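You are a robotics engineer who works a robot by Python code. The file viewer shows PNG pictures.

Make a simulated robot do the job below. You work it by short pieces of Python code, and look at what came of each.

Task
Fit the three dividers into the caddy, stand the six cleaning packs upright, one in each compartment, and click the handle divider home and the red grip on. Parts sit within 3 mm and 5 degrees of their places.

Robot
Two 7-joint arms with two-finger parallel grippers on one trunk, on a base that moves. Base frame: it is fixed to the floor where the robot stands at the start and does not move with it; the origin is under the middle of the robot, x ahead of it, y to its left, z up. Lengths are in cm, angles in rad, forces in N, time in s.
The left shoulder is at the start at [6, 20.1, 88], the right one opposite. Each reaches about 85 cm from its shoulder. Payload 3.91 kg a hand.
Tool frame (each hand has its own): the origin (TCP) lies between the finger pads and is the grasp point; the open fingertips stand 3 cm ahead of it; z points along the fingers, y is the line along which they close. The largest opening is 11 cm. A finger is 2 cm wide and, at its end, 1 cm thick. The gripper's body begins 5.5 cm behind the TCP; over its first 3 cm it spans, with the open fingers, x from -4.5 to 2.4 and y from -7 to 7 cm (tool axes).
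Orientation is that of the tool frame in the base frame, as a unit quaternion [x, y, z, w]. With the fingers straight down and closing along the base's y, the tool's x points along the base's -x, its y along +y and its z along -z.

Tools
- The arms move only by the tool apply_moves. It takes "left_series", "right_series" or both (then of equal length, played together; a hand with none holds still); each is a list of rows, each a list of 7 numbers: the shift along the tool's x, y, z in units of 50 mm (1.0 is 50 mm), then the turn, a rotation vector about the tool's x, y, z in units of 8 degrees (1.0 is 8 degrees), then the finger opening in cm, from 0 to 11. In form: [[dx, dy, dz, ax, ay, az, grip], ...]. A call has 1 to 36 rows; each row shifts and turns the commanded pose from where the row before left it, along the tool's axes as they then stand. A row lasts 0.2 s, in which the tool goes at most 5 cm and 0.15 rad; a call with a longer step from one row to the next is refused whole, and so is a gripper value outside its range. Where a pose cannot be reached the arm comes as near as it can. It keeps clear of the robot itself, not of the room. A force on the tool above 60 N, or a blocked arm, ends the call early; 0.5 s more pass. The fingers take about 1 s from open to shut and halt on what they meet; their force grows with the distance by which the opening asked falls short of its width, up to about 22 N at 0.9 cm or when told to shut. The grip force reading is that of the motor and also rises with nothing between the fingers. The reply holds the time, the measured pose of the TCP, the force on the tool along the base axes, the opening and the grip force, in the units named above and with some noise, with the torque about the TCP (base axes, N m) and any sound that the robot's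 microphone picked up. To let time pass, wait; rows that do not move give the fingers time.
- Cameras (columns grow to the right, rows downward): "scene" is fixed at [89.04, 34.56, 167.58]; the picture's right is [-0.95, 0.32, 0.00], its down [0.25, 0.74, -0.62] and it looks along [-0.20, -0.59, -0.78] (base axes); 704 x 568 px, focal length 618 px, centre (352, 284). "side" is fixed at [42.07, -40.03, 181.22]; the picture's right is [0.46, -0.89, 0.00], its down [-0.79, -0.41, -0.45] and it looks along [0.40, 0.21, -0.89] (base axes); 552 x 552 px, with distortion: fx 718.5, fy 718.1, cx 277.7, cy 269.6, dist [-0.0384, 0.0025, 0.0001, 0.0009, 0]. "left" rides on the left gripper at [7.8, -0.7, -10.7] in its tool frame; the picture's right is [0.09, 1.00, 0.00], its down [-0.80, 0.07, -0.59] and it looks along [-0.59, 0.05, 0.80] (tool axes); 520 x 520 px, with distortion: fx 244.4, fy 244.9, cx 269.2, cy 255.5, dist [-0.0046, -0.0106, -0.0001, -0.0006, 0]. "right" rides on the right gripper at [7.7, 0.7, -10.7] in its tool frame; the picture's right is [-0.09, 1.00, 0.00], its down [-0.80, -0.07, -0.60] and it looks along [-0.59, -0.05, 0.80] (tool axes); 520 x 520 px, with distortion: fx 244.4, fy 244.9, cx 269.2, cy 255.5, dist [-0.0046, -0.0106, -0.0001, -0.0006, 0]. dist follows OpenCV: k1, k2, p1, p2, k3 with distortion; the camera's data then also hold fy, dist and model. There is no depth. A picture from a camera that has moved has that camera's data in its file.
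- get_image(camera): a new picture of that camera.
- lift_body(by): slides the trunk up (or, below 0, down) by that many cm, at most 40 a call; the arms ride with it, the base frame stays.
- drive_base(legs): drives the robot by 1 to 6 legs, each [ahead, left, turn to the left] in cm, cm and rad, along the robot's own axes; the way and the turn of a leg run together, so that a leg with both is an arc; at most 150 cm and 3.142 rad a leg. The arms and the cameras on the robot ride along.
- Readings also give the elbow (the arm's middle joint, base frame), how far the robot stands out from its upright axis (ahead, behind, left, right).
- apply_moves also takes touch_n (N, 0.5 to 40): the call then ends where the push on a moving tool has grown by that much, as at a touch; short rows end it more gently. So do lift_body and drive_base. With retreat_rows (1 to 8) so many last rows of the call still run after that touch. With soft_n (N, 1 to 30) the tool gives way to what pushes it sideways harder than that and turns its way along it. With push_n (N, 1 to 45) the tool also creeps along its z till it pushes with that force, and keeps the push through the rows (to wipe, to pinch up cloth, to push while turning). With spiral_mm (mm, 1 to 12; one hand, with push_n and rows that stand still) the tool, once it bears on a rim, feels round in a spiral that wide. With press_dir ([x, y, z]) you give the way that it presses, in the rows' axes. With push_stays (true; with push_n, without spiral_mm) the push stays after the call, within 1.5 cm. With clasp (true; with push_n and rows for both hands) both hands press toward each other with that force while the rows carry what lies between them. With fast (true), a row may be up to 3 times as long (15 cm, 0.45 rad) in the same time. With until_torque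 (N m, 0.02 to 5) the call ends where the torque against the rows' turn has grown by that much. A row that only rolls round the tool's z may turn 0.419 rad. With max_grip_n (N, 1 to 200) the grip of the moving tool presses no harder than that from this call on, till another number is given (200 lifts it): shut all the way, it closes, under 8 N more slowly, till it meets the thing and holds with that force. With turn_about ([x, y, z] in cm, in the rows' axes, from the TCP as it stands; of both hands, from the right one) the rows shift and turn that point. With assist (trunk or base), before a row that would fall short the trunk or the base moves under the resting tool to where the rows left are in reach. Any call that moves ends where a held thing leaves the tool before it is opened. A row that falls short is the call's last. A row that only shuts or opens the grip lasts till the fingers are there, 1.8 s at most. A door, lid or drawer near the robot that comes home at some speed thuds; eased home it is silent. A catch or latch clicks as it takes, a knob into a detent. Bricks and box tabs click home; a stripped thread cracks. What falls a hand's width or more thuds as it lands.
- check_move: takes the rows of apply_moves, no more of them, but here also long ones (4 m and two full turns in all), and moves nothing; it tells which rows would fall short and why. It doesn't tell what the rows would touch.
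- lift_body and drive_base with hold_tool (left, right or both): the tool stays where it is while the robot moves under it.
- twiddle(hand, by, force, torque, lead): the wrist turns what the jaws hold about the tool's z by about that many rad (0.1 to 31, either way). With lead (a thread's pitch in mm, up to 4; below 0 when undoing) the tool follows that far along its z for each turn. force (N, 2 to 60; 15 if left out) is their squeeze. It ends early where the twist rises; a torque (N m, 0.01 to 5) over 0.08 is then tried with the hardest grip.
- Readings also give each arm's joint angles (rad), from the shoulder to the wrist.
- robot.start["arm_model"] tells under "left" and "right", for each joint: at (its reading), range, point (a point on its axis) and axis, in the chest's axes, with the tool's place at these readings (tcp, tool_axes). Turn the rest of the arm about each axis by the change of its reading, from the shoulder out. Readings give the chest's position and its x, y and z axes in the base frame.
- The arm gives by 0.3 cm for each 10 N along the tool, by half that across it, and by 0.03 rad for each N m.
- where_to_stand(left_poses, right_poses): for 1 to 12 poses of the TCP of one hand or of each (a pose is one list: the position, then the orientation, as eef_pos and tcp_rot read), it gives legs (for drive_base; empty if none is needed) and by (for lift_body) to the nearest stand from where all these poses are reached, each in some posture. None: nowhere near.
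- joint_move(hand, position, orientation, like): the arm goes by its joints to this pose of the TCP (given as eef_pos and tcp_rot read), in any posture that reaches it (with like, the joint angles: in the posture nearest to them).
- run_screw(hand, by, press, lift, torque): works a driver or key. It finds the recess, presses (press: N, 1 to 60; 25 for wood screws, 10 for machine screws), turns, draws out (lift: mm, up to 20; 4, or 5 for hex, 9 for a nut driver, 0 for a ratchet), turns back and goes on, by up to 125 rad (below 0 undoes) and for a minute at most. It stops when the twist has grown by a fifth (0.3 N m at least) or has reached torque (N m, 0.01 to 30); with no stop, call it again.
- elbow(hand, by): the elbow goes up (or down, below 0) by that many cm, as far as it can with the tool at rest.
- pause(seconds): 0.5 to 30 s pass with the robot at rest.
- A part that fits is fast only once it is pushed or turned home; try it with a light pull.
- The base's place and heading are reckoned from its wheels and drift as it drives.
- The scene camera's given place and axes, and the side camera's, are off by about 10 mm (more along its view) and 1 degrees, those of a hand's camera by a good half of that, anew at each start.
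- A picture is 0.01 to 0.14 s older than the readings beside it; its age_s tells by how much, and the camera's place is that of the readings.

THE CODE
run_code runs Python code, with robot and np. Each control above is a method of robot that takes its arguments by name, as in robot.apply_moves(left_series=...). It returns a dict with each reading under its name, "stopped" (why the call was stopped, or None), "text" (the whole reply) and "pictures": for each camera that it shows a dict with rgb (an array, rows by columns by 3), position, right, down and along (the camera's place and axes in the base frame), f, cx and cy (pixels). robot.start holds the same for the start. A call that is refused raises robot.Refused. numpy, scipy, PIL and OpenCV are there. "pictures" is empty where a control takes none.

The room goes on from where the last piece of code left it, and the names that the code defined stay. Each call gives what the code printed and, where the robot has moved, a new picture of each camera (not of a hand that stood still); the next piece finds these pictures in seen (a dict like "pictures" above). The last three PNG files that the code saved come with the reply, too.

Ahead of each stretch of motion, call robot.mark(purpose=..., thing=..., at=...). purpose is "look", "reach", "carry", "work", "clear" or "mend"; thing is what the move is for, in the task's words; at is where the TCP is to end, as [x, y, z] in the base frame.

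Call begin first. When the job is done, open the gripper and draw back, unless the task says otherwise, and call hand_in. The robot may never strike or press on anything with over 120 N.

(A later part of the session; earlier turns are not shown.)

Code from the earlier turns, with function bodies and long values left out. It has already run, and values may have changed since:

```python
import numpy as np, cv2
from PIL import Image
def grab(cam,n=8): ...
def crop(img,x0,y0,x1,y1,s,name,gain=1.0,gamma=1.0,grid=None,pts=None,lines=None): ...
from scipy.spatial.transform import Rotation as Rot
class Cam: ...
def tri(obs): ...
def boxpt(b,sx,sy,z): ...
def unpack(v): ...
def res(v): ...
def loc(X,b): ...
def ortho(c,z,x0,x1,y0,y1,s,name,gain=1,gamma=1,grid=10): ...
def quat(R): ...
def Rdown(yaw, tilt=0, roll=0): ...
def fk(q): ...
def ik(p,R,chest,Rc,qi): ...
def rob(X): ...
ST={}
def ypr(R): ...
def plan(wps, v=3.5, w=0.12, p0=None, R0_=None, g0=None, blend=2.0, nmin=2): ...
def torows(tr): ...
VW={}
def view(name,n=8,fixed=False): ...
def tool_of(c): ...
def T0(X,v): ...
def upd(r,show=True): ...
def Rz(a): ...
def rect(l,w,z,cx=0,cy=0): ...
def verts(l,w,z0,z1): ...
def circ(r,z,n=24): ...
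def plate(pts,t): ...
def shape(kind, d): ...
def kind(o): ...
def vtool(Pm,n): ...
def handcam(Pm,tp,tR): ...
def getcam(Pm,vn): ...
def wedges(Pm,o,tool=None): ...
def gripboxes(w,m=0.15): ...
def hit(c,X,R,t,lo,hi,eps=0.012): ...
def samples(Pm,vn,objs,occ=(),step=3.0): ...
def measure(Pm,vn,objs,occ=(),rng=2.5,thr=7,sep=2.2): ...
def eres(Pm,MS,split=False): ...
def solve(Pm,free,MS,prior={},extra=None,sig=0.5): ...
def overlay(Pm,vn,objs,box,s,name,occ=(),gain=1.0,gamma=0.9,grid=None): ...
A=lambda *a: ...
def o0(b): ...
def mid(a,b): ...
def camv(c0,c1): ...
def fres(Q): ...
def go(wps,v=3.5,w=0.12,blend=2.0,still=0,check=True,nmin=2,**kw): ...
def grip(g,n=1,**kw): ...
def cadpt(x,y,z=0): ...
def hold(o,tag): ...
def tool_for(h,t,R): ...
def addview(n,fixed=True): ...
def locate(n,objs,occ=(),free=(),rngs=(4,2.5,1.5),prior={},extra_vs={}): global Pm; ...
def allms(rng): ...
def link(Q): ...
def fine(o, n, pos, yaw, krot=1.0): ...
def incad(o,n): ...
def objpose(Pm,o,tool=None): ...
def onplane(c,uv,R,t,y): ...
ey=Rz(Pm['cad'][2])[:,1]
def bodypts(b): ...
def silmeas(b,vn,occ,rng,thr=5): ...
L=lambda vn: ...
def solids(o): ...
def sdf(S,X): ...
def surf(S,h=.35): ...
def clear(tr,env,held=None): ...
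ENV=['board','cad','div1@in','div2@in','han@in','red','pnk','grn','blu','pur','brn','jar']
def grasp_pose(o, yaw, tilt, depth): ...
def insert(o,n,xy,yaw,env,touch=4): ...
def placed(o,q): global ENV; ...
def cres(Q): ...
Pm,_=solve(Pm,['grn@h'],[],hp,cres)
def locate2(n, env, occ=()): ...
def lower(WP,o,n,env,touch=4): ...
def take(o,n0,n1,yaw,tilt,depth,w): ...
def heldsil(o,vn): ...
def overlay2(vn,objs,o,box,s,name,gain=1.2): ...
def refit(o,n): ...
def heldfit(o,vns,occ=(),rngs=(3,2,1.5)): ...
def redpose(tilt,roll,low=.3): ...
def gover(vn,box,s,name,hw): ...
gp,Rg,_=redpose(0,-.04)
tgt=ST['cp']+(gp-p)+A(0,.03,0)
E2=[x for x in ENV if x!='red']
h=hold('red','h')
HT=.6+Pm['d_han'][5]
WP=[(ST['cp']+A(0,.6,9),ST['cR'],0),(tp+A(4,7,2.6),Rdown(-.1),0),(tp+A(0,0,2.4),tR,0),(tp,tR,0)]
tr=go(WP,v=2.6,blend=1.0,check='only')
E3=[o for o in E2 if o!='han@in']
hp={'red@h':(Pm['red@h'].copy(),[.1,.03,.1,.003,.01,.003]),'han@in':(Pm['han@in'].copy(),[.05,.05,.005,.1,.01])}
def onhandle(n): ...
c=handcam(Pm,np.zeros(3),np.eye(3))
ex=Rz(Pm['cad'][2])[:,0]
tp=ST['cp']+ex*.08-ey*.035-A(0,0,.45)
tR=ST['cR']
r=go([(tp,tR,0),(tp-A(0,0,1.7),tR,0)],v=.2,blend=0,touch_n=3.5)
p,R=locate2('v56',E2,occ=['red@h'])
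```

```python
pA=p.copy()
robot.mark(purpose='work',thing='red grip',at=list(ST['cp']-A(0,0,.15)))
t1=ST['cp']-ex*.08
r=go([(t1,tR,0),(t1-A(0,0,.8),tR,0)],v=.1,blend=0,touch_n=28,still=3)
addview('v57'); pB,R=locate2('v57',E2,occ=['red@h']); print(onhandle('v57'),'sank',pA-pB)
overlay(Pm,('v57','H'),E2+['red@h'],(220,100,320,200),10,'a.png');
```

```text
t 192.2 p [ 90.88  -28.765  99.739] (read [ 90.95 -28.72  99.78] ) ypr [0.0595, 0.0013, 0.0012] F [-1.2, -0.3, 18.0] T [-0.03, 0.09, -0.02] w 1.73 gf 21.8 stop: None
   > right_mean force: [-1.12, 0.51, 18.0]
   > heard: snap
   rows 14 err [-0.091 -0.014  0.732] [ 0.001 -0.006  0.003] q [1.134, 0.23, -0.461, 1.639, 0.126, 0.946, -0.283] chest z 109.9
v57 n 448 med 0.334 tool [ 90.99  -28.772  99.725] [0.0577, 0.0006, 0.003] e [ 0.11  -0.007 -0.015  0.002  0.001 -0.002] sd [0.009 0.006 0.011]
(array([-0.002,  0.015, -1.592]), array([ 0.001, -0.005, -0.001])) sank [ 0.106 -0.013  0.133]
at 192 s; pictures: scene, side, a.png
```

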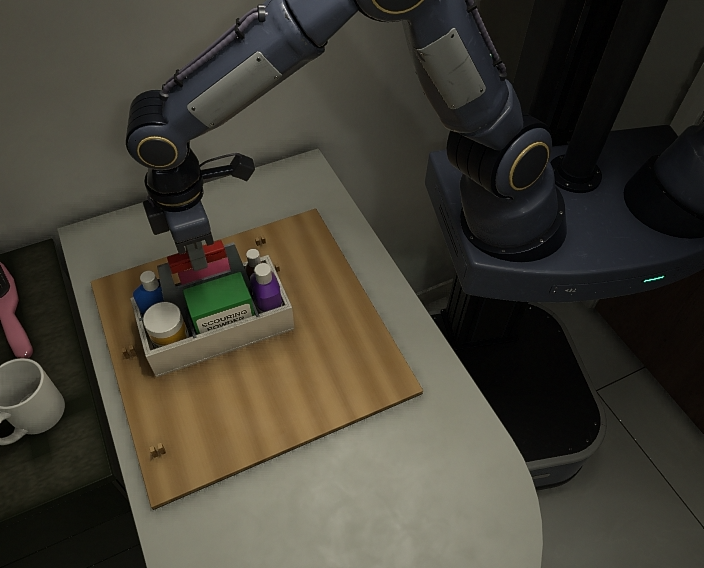

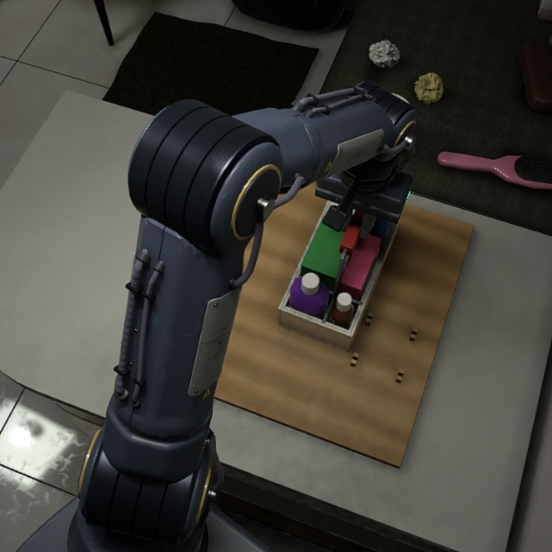

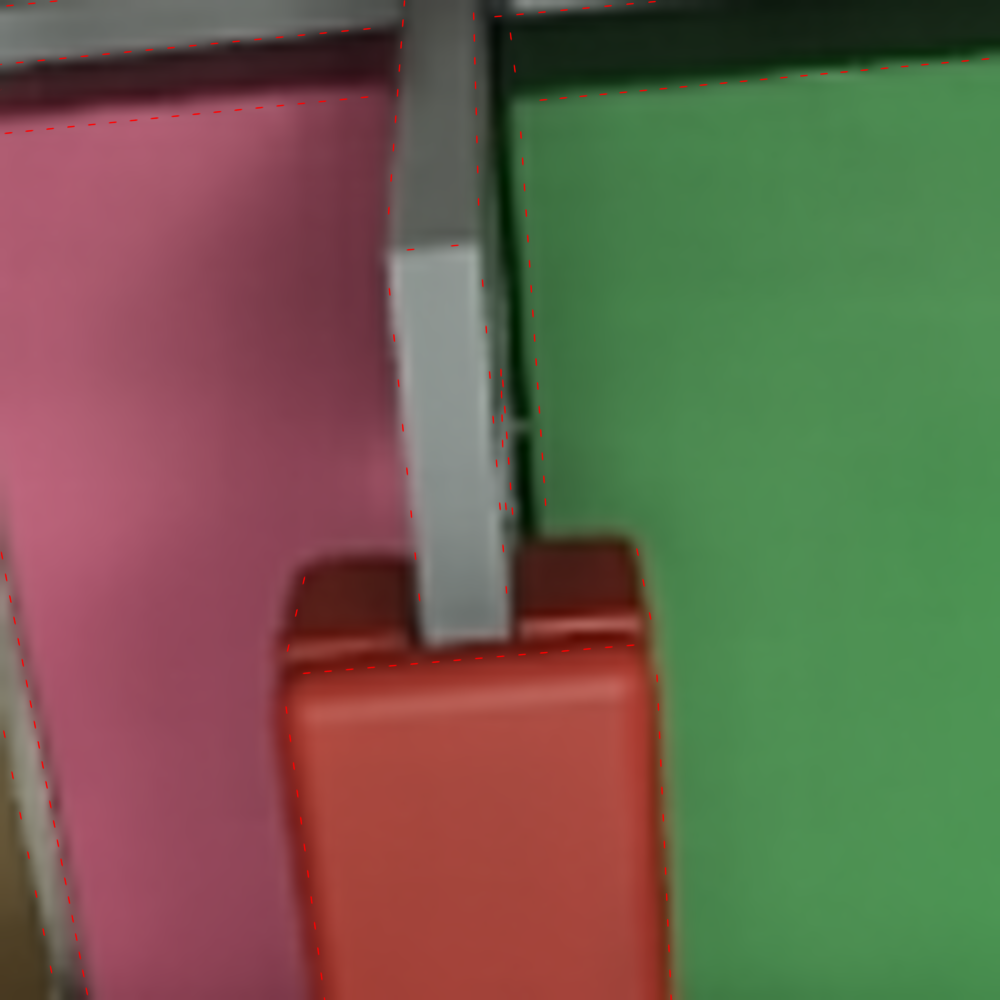

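```python
r=go([(np.r_[t1[:2],pB[2]+.30],tR,0)],v=.2,still=5)
addview('v58'); pC,_=locate2('v58',E2,occ=['red@h']); print('rose',pC-pB,onhandle('v58'))
```

```text
t 194.9 p [ 91.007 -28.729 100.032] (read [ 91.1  -28.65 100.02] ) ypr [0.0576, -0.0037, -0.0003] F [-1.4, 0.9, -0.5] T [-0.01, -0.01, -0.02] w 1.73 gf 22.4 stop: None
   > right_mean force: [-0.24, -0.16, -1.41]
   > heard: pop
   rows 13 err [0.036 0.022 0.007] [-0.001 -0.001  0.001] q [1.129, 0.22, -0.463, 1.639, 0.117, 0.958, -0.276] chest z 110.09
v58 n 450 med 0.305 tool [ 91.002 -28.745 100.056] [0.0573, -0.0041, 0.0029] e [-0.005 -0.016  0.025  0.003  0.001 -0.   ] sd [0.009 0.006 0.011]
rose [0.012 0.027 0.332] (array([-0.004,  0.042, -1.26 ]), array([ 0.   ,  0.   , -0.001]))
at 195 s; pictures: scene, right, side
```

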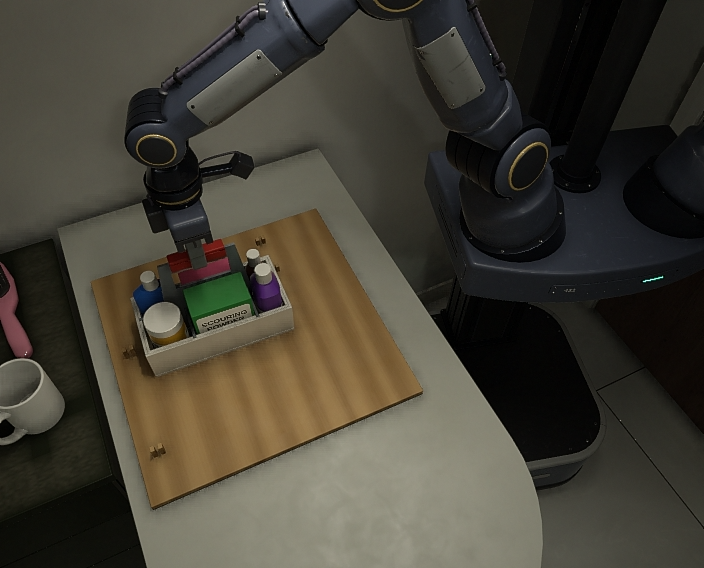

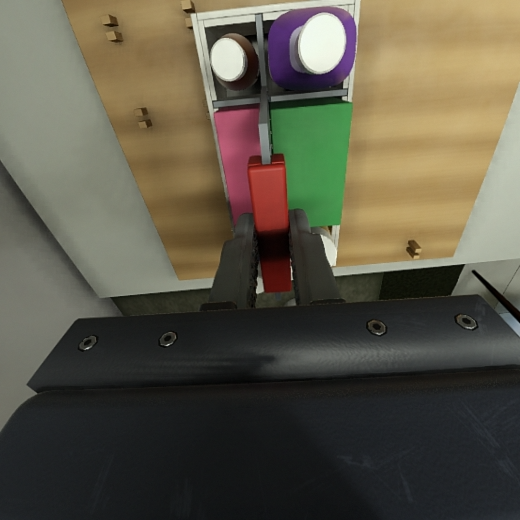

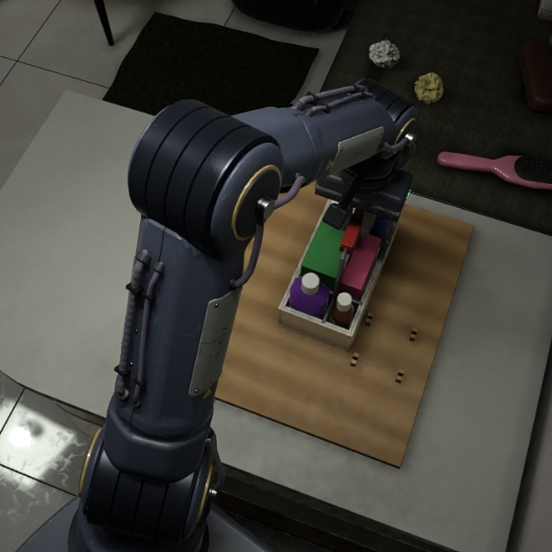

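```python
for n in ('v46','v55','v57','v58'):
    Q=dict(Pm)
    for rng in (2.5,1.5):
        MS=measure(Q,(n,'S'),['han@in'],E3[1:]+(['red@h'] if n!='v46' else []),rng=rng); Q,_=solve(Q,['han@in'],MS,{'han@in':(Pm['han@in'],[.001,.001,.0001,1,.0001])})
    print(n,Q['han@in'])
a=[crop(VW[n].S,150,225,250,295,7,None,1.5,.8) for n in ('v57','v58')]; d=np.clip(128+3*(a[1].astype(int)-a[0]),0,255).astype(np.uint8)
b=[overlay(Pm,(n,'H'),E2+['red@h'],(230,105,300,175),10,None) for n in ('v57','v58')]
Image.fromarray(np.vstack([np.hstack(a),np.hstack(b)])).save('a.png'); Image.fromarray(d).save('b.png')
```

```text
v46 [ 90.952 -28.733   0.054   0.72    0.003]
v55 [ 90.952 -28.733   0.054   0.611   0.003]
v57 [ 90.952 -28.733   0.054   0.594   0.003]
v58 [ 90.952 -28.733   0.054   0.574   0.003]
at 195 s; pictures: a.png, b.png
```

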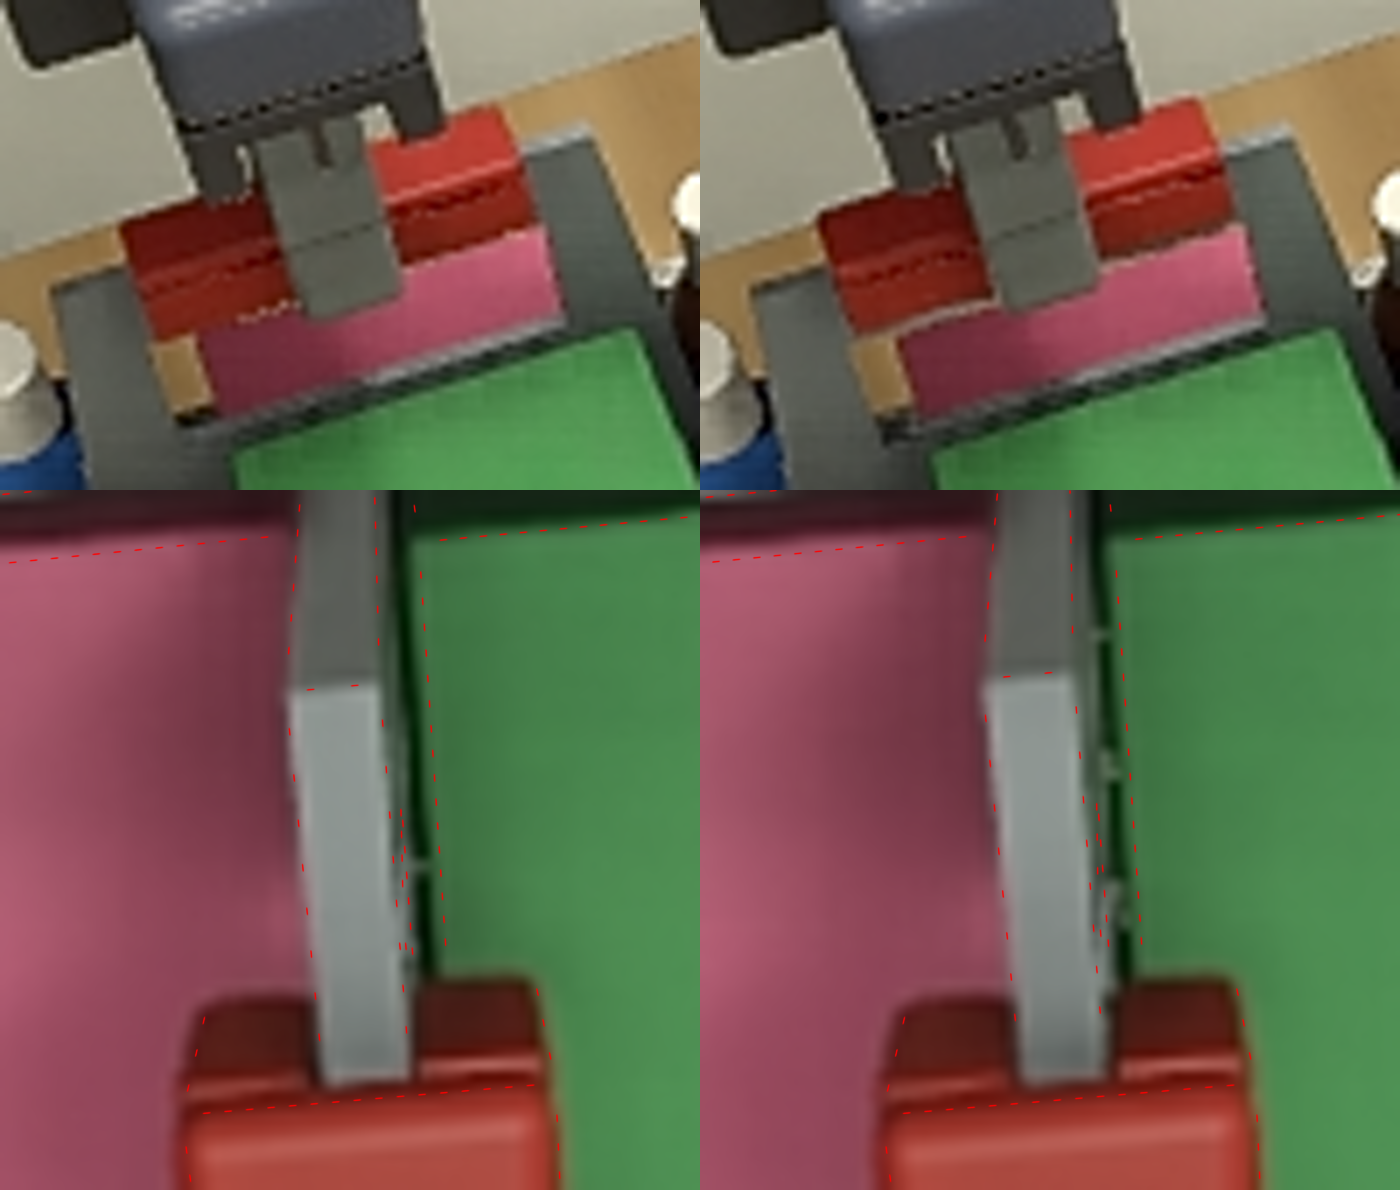

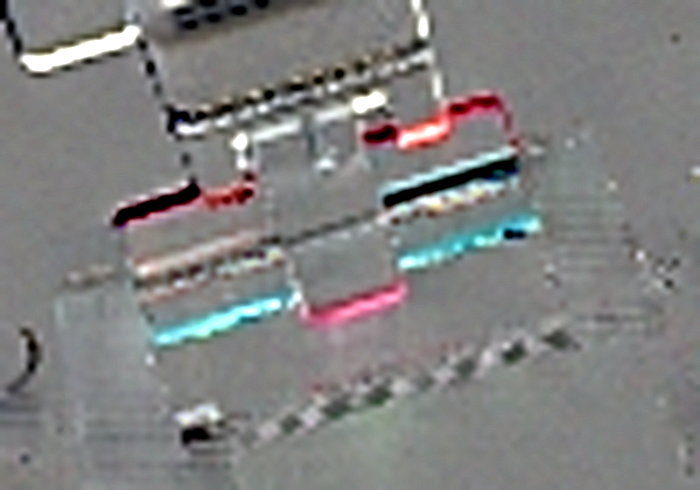

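```python
print(ST['cp'],ST['g'],t1,pB)
print(tR)
print(list(seen.keys()))
from PIL import Image
for c in ('right','side','scene'):
    r=robot.get_image(camera=c)
    Image.fromarray(r['pictures'][c]['rgb']).save(f'/tmp/now_{c}.png')
print(r['text'])
```

```text
[ 90.971 -28.751 100.025] 0 [ 90.971 -28.751  99.808] [ 90.99  -28.772  99.725]
[[-0.998 -0.057 -0.004]
 [-0.057  0.998  0.   ]
 [ 0.004  0.001 -1.   ]]
['scene', 'right', 'left', 'side']
taken
at 195 s; pictures: now_right.png, now_side.png, now_scene.png
```

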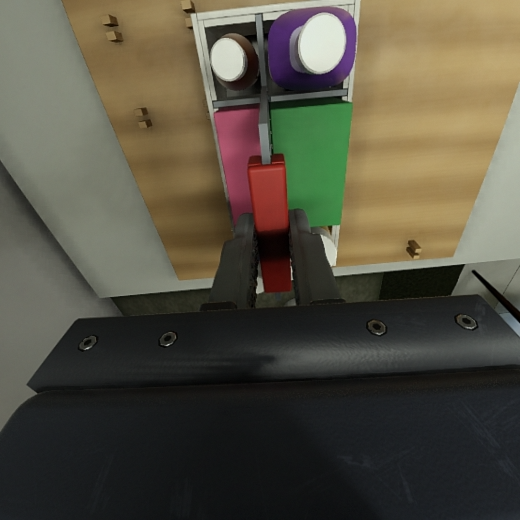

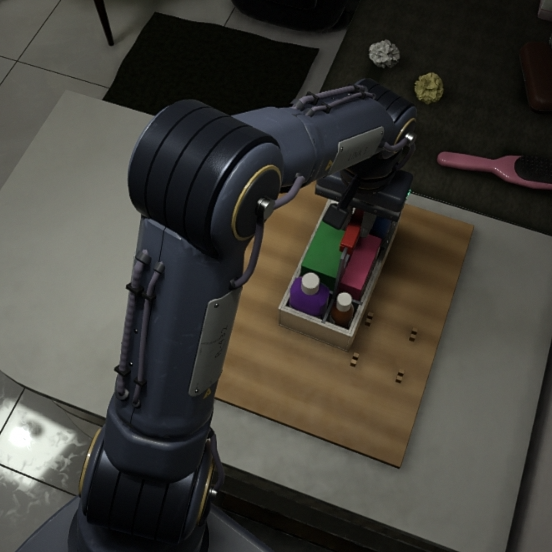

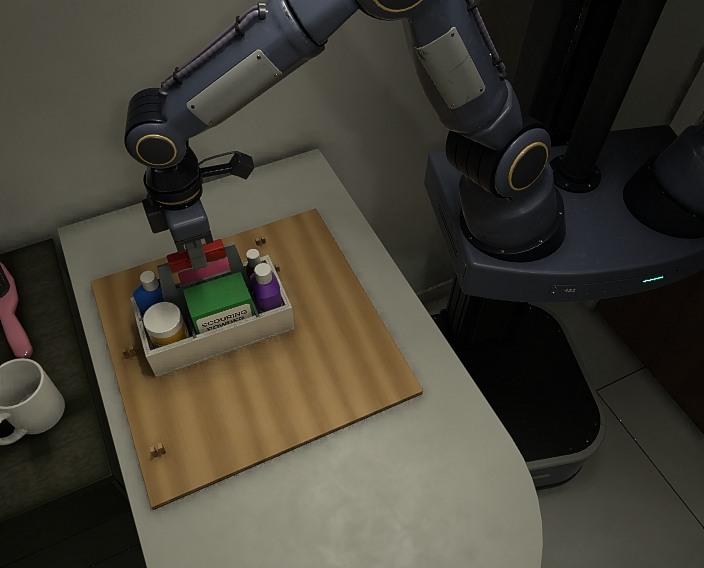

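```python
up=np.r_[t1[:2],pB[2]+2.1]
robot.mark(purpose='mend',thing='red grip',at=[float(x) for x in up])
r=go([(up,tR,0)],v=.6,still=0)
print(r['text'][:900])
```

```text
t 196.2 p [ 91.016 -28.813 101.891] (read [ 91.05 -28.71 101.86] ) ypr [0.0581, -0.0038, -0.0001] F [0.8, -0.7, 0.2] T [0.01, -0.03, -0.01] w 1.73 gf 21.3 stop: None
   rows 5 err [ 0.045 -0.061  0.066] [-0.001 -0.     0.002] q [1.119, 0.19, -0.468, 1.62, 0.098, 1.005, -0.264] chest z 110.09
clock: 196.2
left_eef_pos: [30.81, 18.52, 133.7]
left_tcp_rot: [-0.643, 0.766, 0.001, 0.0]
left_ft_force: [0.4, 0.2, 0.1]
left_torque: [0.01, 0.0, 0.01]
left_grip_width: 10.97
left_gripper_force: 0.0
left_joint angles: [-0.77, 0.583, -0.241, 0.74, -0.182, 2.012, 0.492]
left_elbow: [13.35, -3.62, 141.25]
right_eef_pos: [91.05, -28.71, 101.86]
right_tcp_rot: [-0.03, 1.0, -0.001, -0.002]
right_ft_force: [0.8, -0.7, 0.2]
right_torque: [0.01, -0.03, -0.01]
right_grip_width: 1.73
right_gripper_force: 21.3
right_joint angles: [1.119, 0.19, -0.468, 1.62, 0.098, 1.005, -0.264]
right_elbow: [65.47, -23.45, 139.16]
right joints allow a turn about the tool's z of: [4.014, -2.793]
trunk travel left (down, up): [-54.4, 4.6]
robot x, y, heading: [27.21, -25.65, 1.396]
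stands out: [49.6, 28.7, 29.8, 68.1]
chest position: [27.42, -25.66, 110.09]
chest axes: [[0.1716, 0.9852, -0.0011], [-0.9852, 0.1716, 0
at 196 s; pictures: scene, right, side
```

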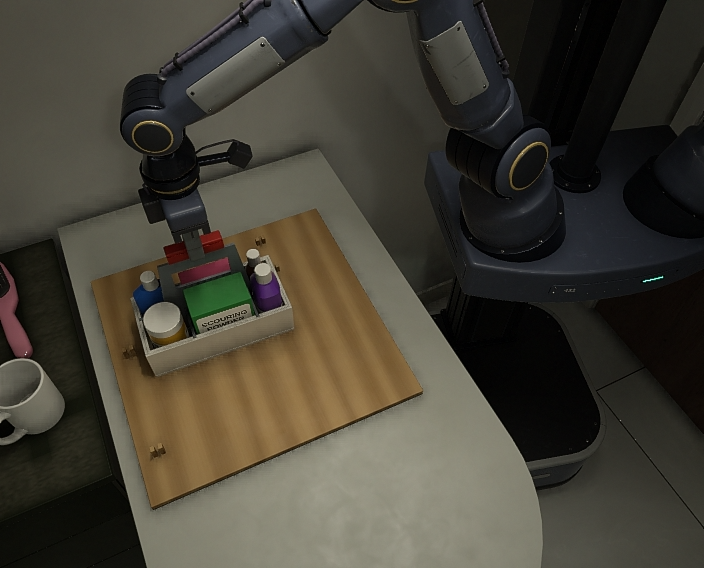

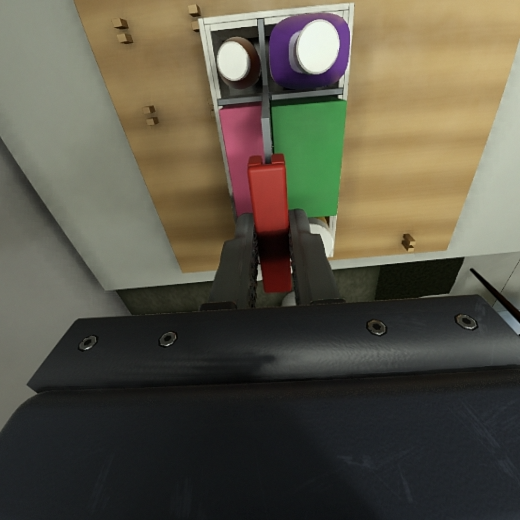

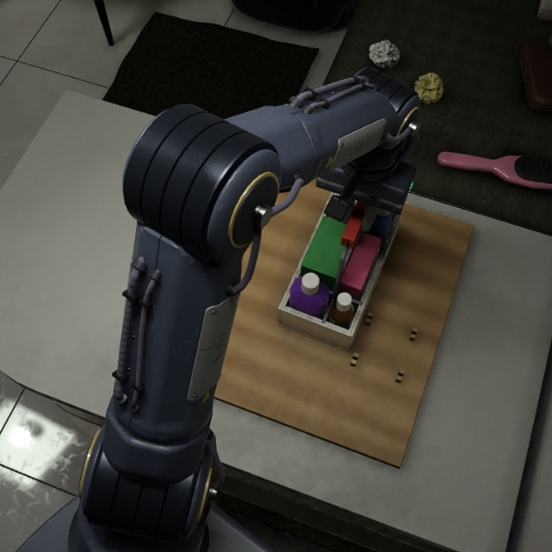

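```python
addview('v59'); p_,R_=locate2('v59',E2,occ=['red@h']); print(p_,onhandle('v59'))
```

```text
v59 n 466 med 0.281 tool [ 90.993 -28.825 101.811] [0.0591, -0.0027, 0.0023] e [-0.023 -0.013 -0.08   0.002 -0.001  0.001] sd [0.011 0.007 0.011]
[ 90.993 -28.825 101.811] (array([-0.013, -0.035,  0.495]), array([ 0.002, -0.001, -0.001]))
at 196 s; pictures: none, as the robot has not moved
```

```python
t2=np.r_[t1[:2],99.9]+0.02*ey+0.005*ex
robot.mark(purpose='mend',thing='red grip',at=[float(x) for x in t2])
r=go([(t2,tR,0)],v=.35,touch_n=5)
addview('v60'); p_,R_=locate2('v60',E2,occ=['red@h']); print(p_,onhandle('v60'))
```

```text
t 198.3 p [ 90.832 -28.784  99.935] (read [ 90.95 -28.76 100.05] ) ypr [0.0589, -0.0032, 0.001] F [0.0, 1.2, 0.3] T [0.02, 0.0, -0.03] w 1.73 gf 22.0 stop: None
   rows 8 err [-0.143 -0.053  0.035] [ 0.    -0.001  0.002] q [1.131, 0.223, -0.464, 1.641, 0.122, 0.955, -0.281] chest z 110.09
v60 n 472 med 0.3 tool [ 90.96  -28.797  99.901] [0.0575, -0.0036, 0.0034] e [ 0.127 -0.013 -0.034  0.002  0.001 -0.001] sd [0.009 0.006 0.011]
[ 90.96  -28.797  99.901] (array([-0.048, -0.006, -1.416]), array([ 0.001, -0.   , -0.   ]))
at 198 s; pictures: scene, right, side
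```

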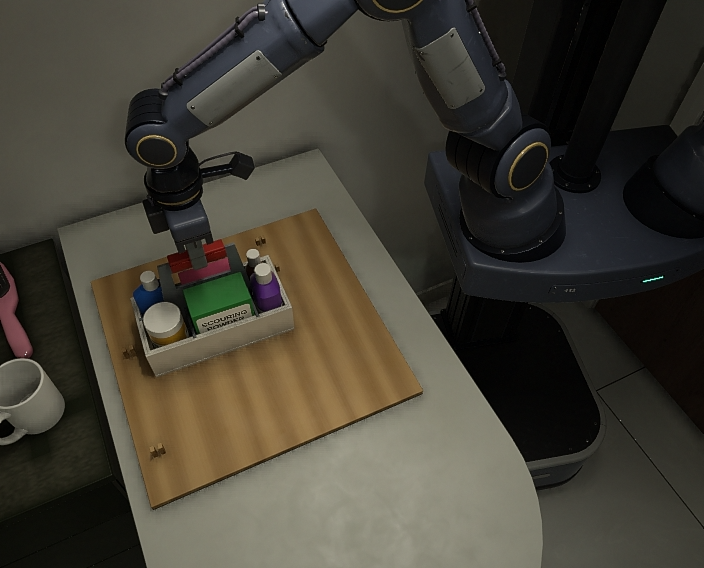

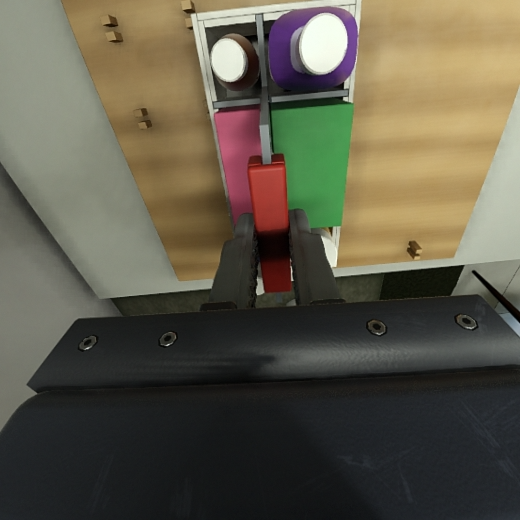

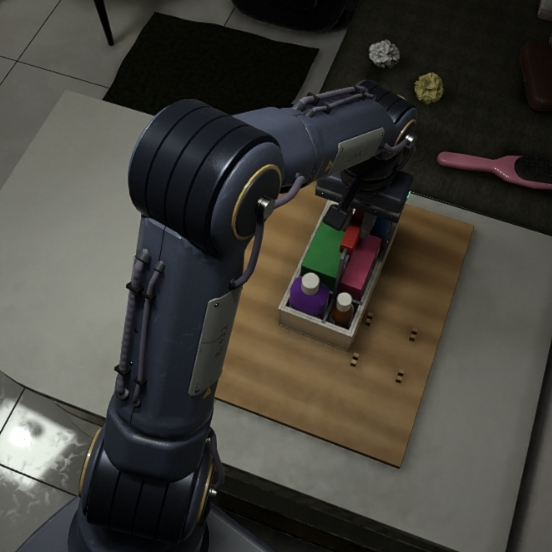

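```python
t3=np.r_[t2[:2],98.9]+0.03*ex
robot.mark(purpose='work',thing='red grip',at=[float(t3[0]),float(t3[1]),99.72])
r=go([(t3,tR,0)],v=.1,touch_n=30,still=3)
print([l for l in r['text'].split('\n') if 'heard' in l or 'mean' in l or 'stop' in l])
addview('v61'); pC,R_=locate2('v61',E2,occ=['red@h']); print(pC,onhandle('v61'))
```

```text
t 201.7 p [ 90.9   -28.758  99.66 ] (read [ 91.01 -28.72  99.75] ) ypr [0.0588, 0.0013, -0.0004] F [-0.5, 0.7, 17.3] T [0.0, 0.09, 0.0] w 1.73 gf 21.2 stop: None
   > right_mean force: [-1.44, 0.37, 18.66]
   > heard: snap
   rows 16 err [-0.105 -0.028  0.76 ] [-0.001 -0.006  0.002] q [1.133, 0.23, -0.464, 1.639, 0.127, 0.946, -0.284] chest z 109.93
['left_mean force: [0.19, 0.19, -0.27]', 'right_mean force: [-1.44, 0.37, 18.66]', 'heard: snap']
v61 n 445 med 0.312 tool [ 90.987 -28.77   99.715] [0.0574, 0.0009, 0.0026] e [ 0.087 -0.012  0.055  0.003  0.    -0.001] sd [0.009 0.006 0.01 ]
[ 90.987 -28.77   99.715] (array([-0.004,  0.017, -1.602]), array([ 0.001, -0.005, -0.001]))
at 202 s; pictures: scene, side
```

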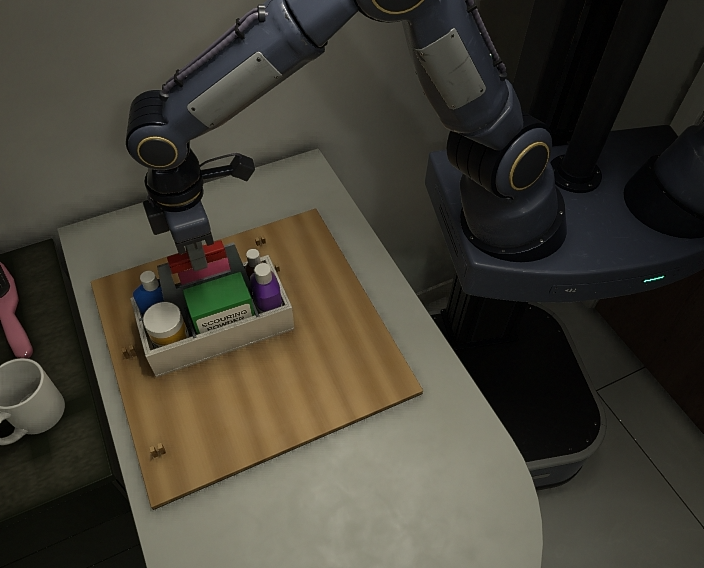

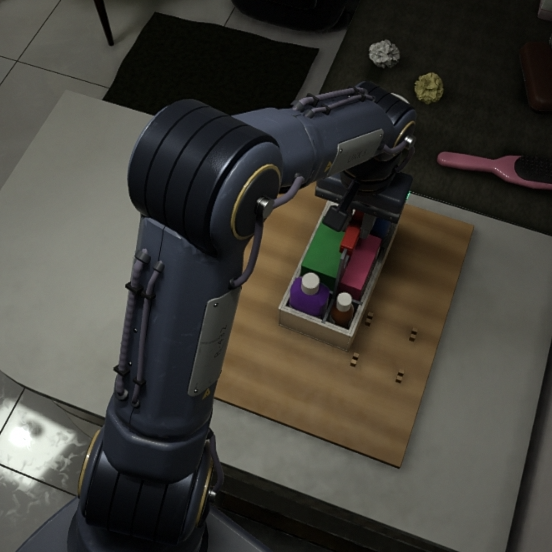

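```python
t4=np.r_[t3[:2],pC[2]+.30]
robot.mark(purpose='work',thing='red grip',at=[float(x) for x in t4])
r=go([(t4,tR,0)],v=.2,still=5)
print([l for l in r['text'].split('\n') if 'heard' in l or 'mean' in l or 'stop' in l])
addview('v62'); p_,R_=locate2('v62',E3,occ=['red@h','han@in']); print(p_,onhandle('v62'))
```

```text
t 204.4 p [ 90.863 -28.671 100.079] (read [ 91.03 -28.76 100.05] ) ypr [0.0586, -0.0041, -0.0012] F [-0.6, -0.8, 0.1] T [0.0, 0.03, 0.01] w 1.73 gf 22.2 stop: None
   > right_mean force: [-0.32, 0.24, -0.27]
   > heard: pop
   rows 13 err [-0.142  0.059  0.064] [-0.002 -0.     0.002] q [1.129, 0.223, -0.466, 1.635, 0.12, 0.96, -0.279] chest z 109.97
['left_mean force: [0.34, -0.03, 0.04]', 'right_mean force: [-0.32, 0.24, -0.27]', 'heard: pop']
v62 n 399 med 0.276 tool [ 91.057 -28.712 100.122] [0.0582, -0.0035, -0.0014] e [ 0.194 -0.041  0.043 -0.    -0.001 -0.   ] sd [0.009 0.008 0.01 ]
[ 91.057 -28.712 100.122] (array([ 0.055,  0.058, -1.195]), array([ 0.001, -0.   , -0.005]))
at 204 s; pictures: scene, right, side
```

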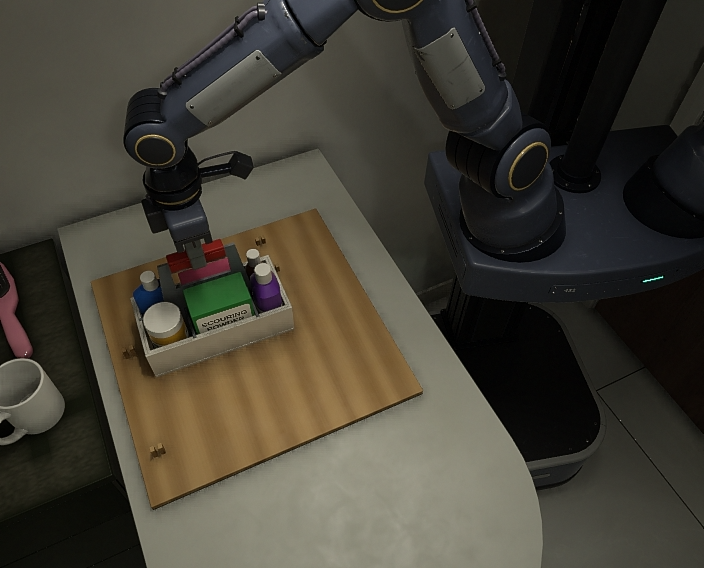

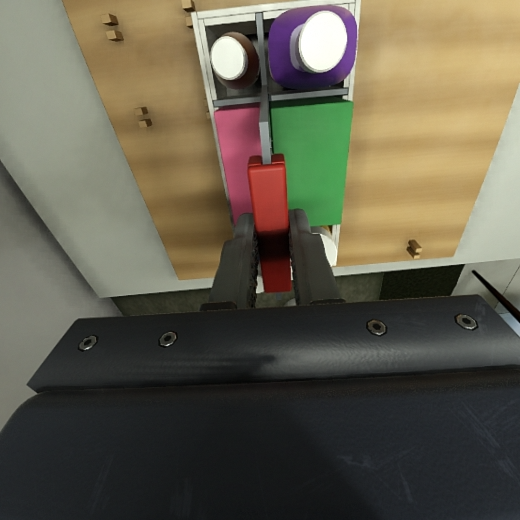

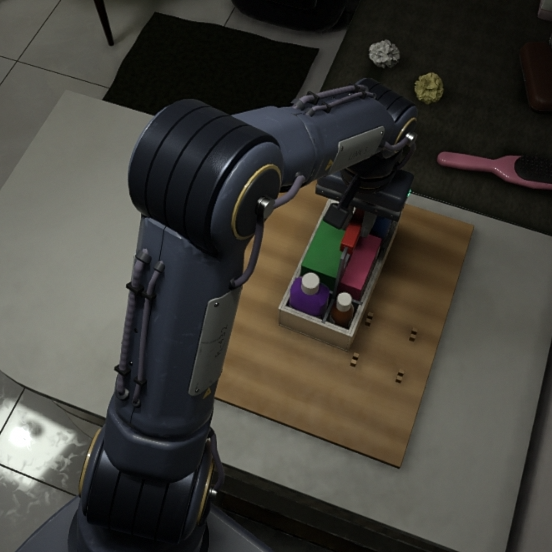

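```python
print(ST.keys())
print([k for k in VW.keys()])
for n in list(VW.keys())[-22:]:
    c=VW[n]
    try: print(n,'cp',c.cp,'loc',vtool(Pm,n)[1] if len(vtool(Pm,n)[1].shape)==1 else vtool(Pm,n)[0])
    except Exception as e: print(n,e)
print(vars(VW['v62']).keys())
```

```text
dict_keys(['g', 'r', 'p', 'R', 'chk', 'dlog', 'cp', 'cR'])
['v0', 'v1', 'v2', 'v3', 'v4', 'v5', 'v6', 'v7', 'v8', 'v9', 'v10', 'v11', 'v12', 'v13', 'v14', 'v15', 'v16', 'v17', 'v18', 'v19', 'v20', 'v21', 'v22', 'v23', 'v24', 'v25', 'v26', 'v27', 'v28', 'v29', 'v30', 'v31', 'v32', 'v33', 'v34', 'v35', 'v36', 'v37', 'v38', 'v39', 'v40', 'v41', 'v42', 'v43', 'v44', 'v45', 'v46', 'v47', 'v48', 'v49', 'v50', 'v51', 'v52', 'v53', 'v54', 'v55', 'v56', 'v57', 'v58', 'v59', 'v60', 'v61', 'v62']
v41 cp [ 98.375 -30.405  95.285] loc [ 98.539 -30.295  95.285]
v42 cp [ 93.    -37.778  98.038] loc [ 93.216 -37.815  98.073]
v43 cp [ 92.846 -37.765  94.603] loc [ 93.125 -37.806  94.538]
v44 cp [ 82.384 -26.014 101.772] loc [ 82.515 -26.061 101.784]
v45 cp [ 82.332 -26.105  95.221] loc [ 82.34  -26.103  95.221]
v46 cp [ 90.95  -28.732  97.324] loc [ 91.069 -28.733  97.315]
v47 cp [ 90.95  -28.732  97.324] loc [ 91.059 -28.79   97.334]
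v48 cp [ 90.95  -28.732  96.424] loc [ 91.059 -28.793  97.189]
v49 cp [ 90.95  -28.732  97.364] loc [ 91.059 -28.79   97.193]
v50 cp [ 90.95  -28.732  97.454] loc [ 91.041 -28.721  97.428]
v51 cp [ 90.95  -28.732  96.074] loc [ 91.074 -28.695  96.901]
v52 cp [ 90.95  -28.732  97.221] loc [ 91.08  -28.695  96.907]
v53 cp [ 98.338 -15.987  87.622] loc [ 98.487 -15.89   87.558]
v54 cp [ 98.199 -16.227  84.486] loc [ 98.295 -16.311  84.601]
v55 cp [ 90.969 -28.717 101.958] loc [ 90.92  -28.733 101.9  ]
v56 cp [ 91.051 -28.747  99.808] loc [ 91.097 -28.785  99.858]
v57 cp [ 90.971 -28.751  99.008] loc [ 90.99  -28.772  99.725]
v58 cp [ 90.971 -28.751 100.025] loc [ 91.002 -28.745 100.056]
v59 cp [ 90.971 -28.751 101.825] loc [ 90.993 -28.825 101.811]
v60 cp [ 90.975 -28.731  99.9  ] loc [ 90.96  -28.797  99.901]
v61 cp [ 91.005 -28.73   98.9  ] loc [ 90.987 -28.77   99.715]
v62 cp [ 91.005 -28.73  100.015] loc [ 91.057 -28.712 100.122]
dict_keys(['pos', 'R', 'K', 'd', 'img', 'tp', 'tR', 'w', 'sd', 'S', 'D', 'cp', 'cR', 'rp', 'rR'])
at 204 s; pictures: none, as the robot has not moved
```

```python
import cv2
def cmp(a,b,box,s,name,att='S'):
    x0,y0,x1,y1=box
    A_=getattr(VW[a],att)[y0:y1,x0:x1].astype(np.float32); B_=getattr(VW[b],att)[y0:y1,x0:x1].astype(np.float32)
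    D_=np.clip(128+4*(B_-A_),0,255)
    f=lambda I,g=1.: cv2.resize(np.clip(I*g,0,255).astype(np.uint8),None,fx=s,fy=s,interpolation=cv2.INTER_CUBIC)
    Image.fromarray(np.hstack([f(A_,1.6),f(B_,1.6),f(D_)])).save('/tmp/'+name+'.png')
cmp('v61','v62',(145,215,265,315),5,'c1')
cmp('v60','v62',(145,215,265,315),5,'c2')
cmp('v61','v62',(300,200,400,340),5,'c3','D')
```

```text
at 204 s; pictures: c1.png, c2.png, c3.png
```

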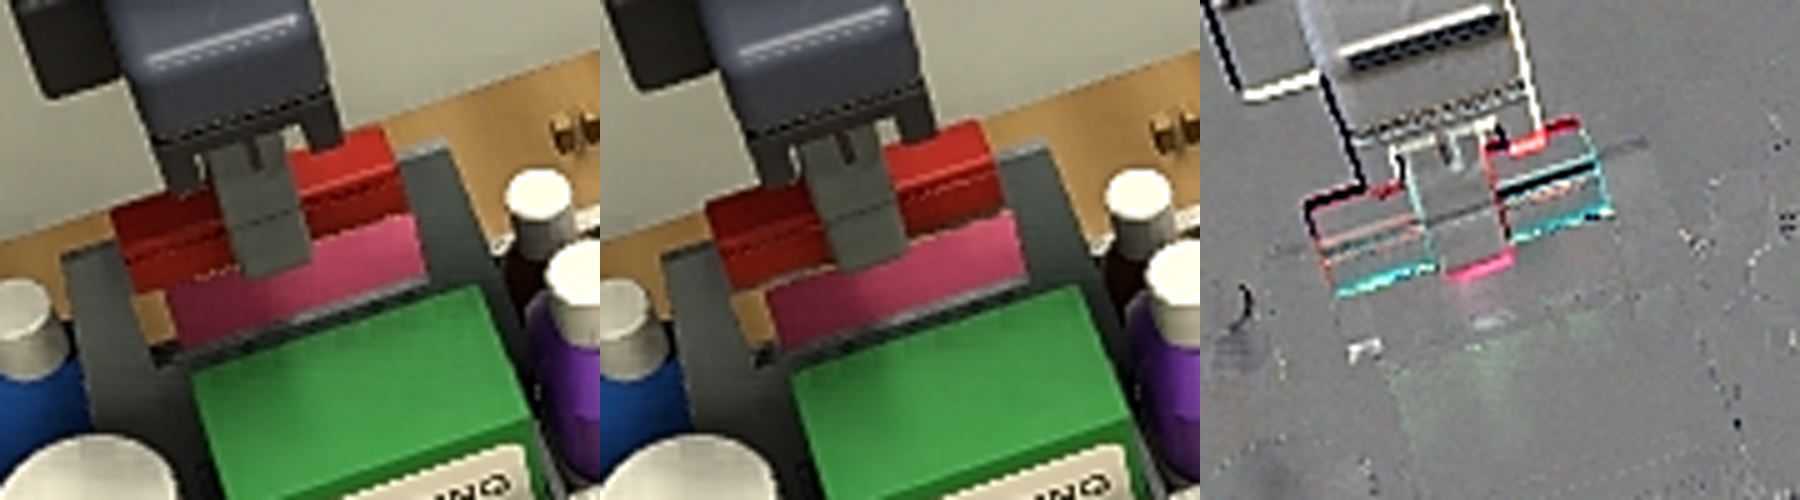

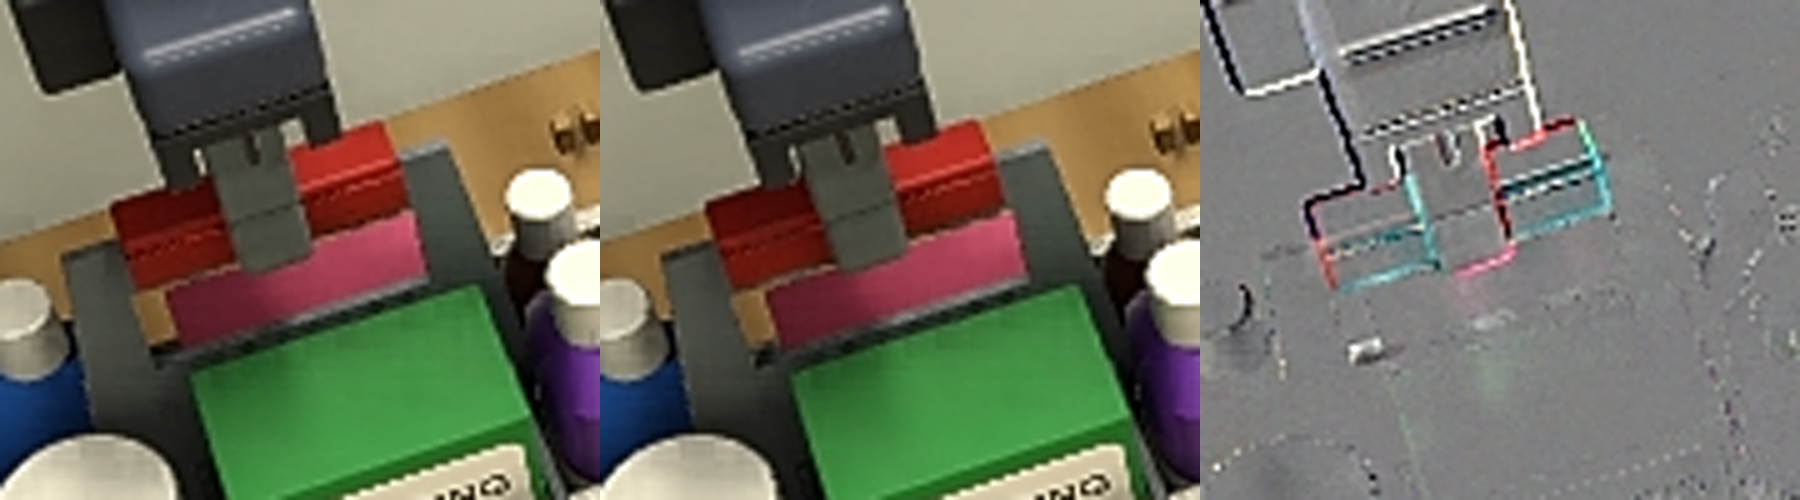

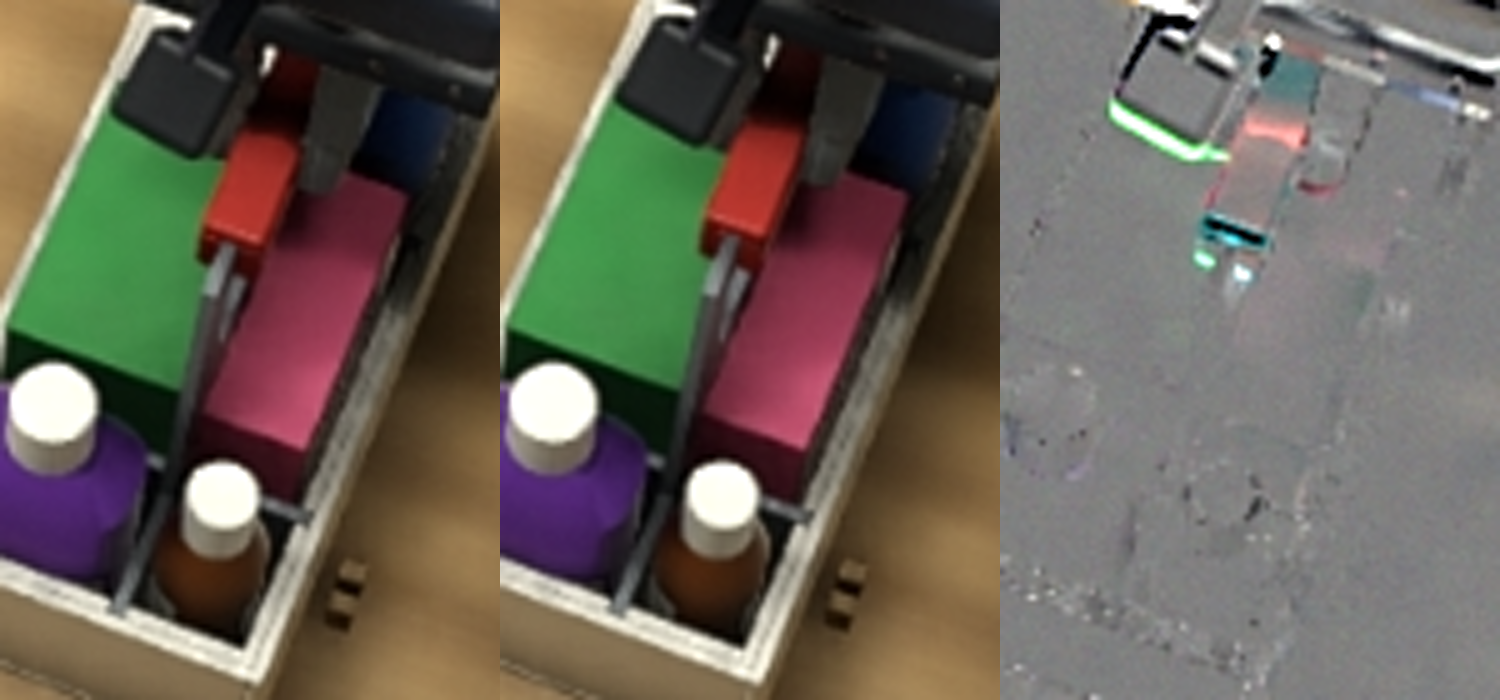

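```python
up=np.r_[t3[:2],pC[2]+2.1]
robot.mark(purpose='mend',thing='red grip',at=[float(x) for x in up])
r=go([(up,tR,0)],v=.6,still=0)
addview('v63'); p_,R_=locate2('v63',E2,occ=['red@h']); print(p_,onhandle('v63'))
```

```text
t 205.7 p [ 90.912 -28.753 101.796] (read [ 91.06 -28.74 101.9 ] ) ypr [0.0595, -0.0033, -0.0012] F [0.3, -0.8, 0.0] T [0.04, 0.03, 0.0] w 1.73 gf 22.3 stop: None
   rows 5 err [-0.093 -0.024 -0.019] [-0.002 -0.001  0.003] q [1.115, 0.188, -0.471, 1.62, 0.098, 1.005, -0.262] chest z 109.97
v63 n 442 med 0.298 tool [ 90.933 -28.762 101.799] [0.0591, -0.0024, 0.002] e [ 0.02  -0.009  0.003  0.003 -0.001 -0.   ] sd [0.011 0.007 0.011]
[ 90.933 -28.762 101.799] (array([-0.069,  0.031,  0.482]), array([ 0.002, -0.002, -0.002]))
at 206 s; pictures: scene, right, side
```

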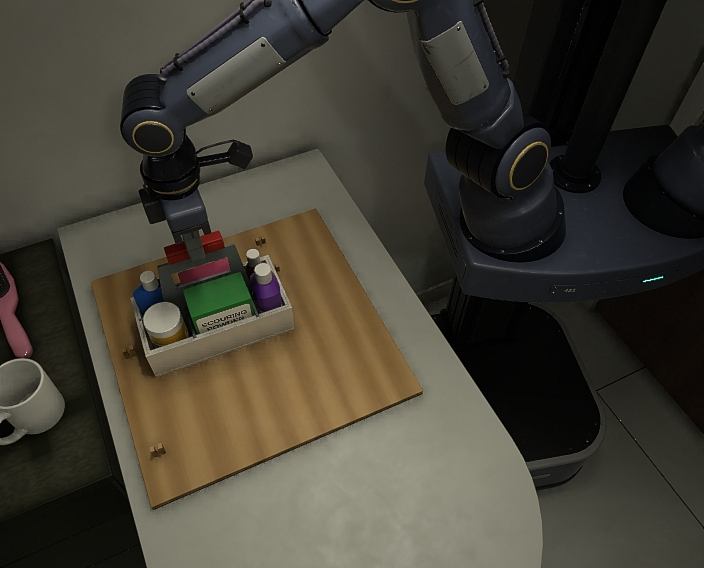

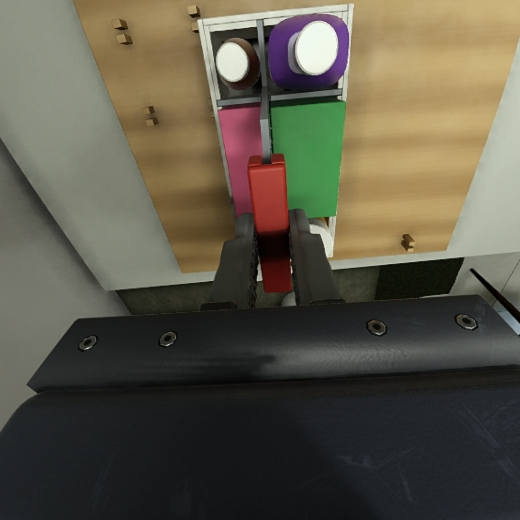

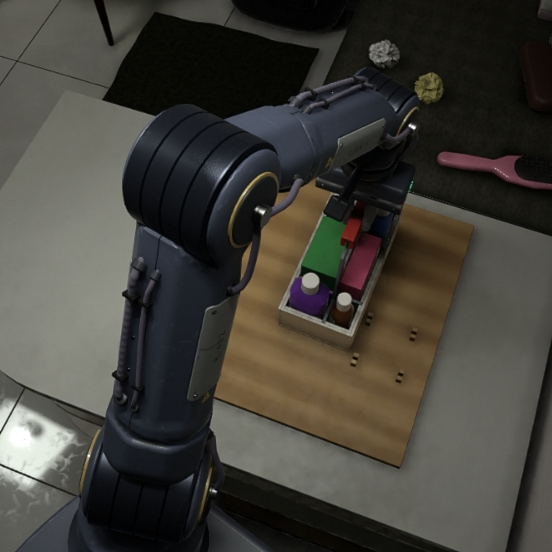

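```python
t5=np.r_[t3[:2],99.9]-0.012*ey
robot.mark(purpose='mend',thing='red grip',at=[float(x) for x in t5])
r=go([(t5,tR,0)],v=.4,touch_n=5)
if not r['stopped']:
    t6=np.r_[t5[:2],98.45]
    robot.mark(purpose='work',thing='red grip',at=[float(t6[0]),float(t6[1]),99.6])
    r=go([(t6,tR,0)],v=.15,touch_n=35,still=4)
addview('v64'); pD,R_=locate2('v64',E2,occ=['red@h']); print(pD,onhandle('v64'))
cmp('v61','v64',(145,215,265,315),5,'c1')
cmp('v61','v64',(225,140,315,305),4,'c2','img')
```

```text
t 207.5 p [ 90.888 -28.76   99.855] (read [ 91.18 -28.73  99.92] ) ypr [0.0578, -0.0045, -0.0005] F [0.2, 0.1, -0.5] T [-0.02, 0.0, -0.01] w 1.73 gf 21.9 stop: None
   rows 7 err [-0.117 -0.018 -0.045] [-0.001  0.     0.001] q [1.127, 0.223, -0.468, 1.641, 0.122, 0.955, -0.281] chest z 109.97
t 210.9 p [ 90.99  -28.748  99.469] (read [ 91.04 -28.9   99.45] ) ypr [0.0574, 0.0051, 0.0013] F [-2.9, 2.0, 21.7] T [0.03, 0.06, 0.03] w 1.73 gf 21.7 stop: None
   > right_mean force: [-2.08, 0.72, 21.47]
   > heard: snap
   rows 16 err [-0.016 -0.006  1.019] [ 0.001 -0.009  0.001] q [1.131, 0.236, -0.468, 1.642, 0.134, 0.935, -0.29] chest z 110.07
v64 n 451 med 0.324 tool [ 91.009 -28.767  99.464] [0.058, 0.005, 0.0032] e [ 0.02  -0.019 -0.004  0.002  0.     0.001] sd [0.008 0.006 0.011]
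[ 91.009 -28.767  99.464] (array([ 0.032,  0.02 , -1.852]), array([ 0.001, -0.009, -0.   ]))
at 211 s; pictures: scene, right, side, c1.png, c2.png
```

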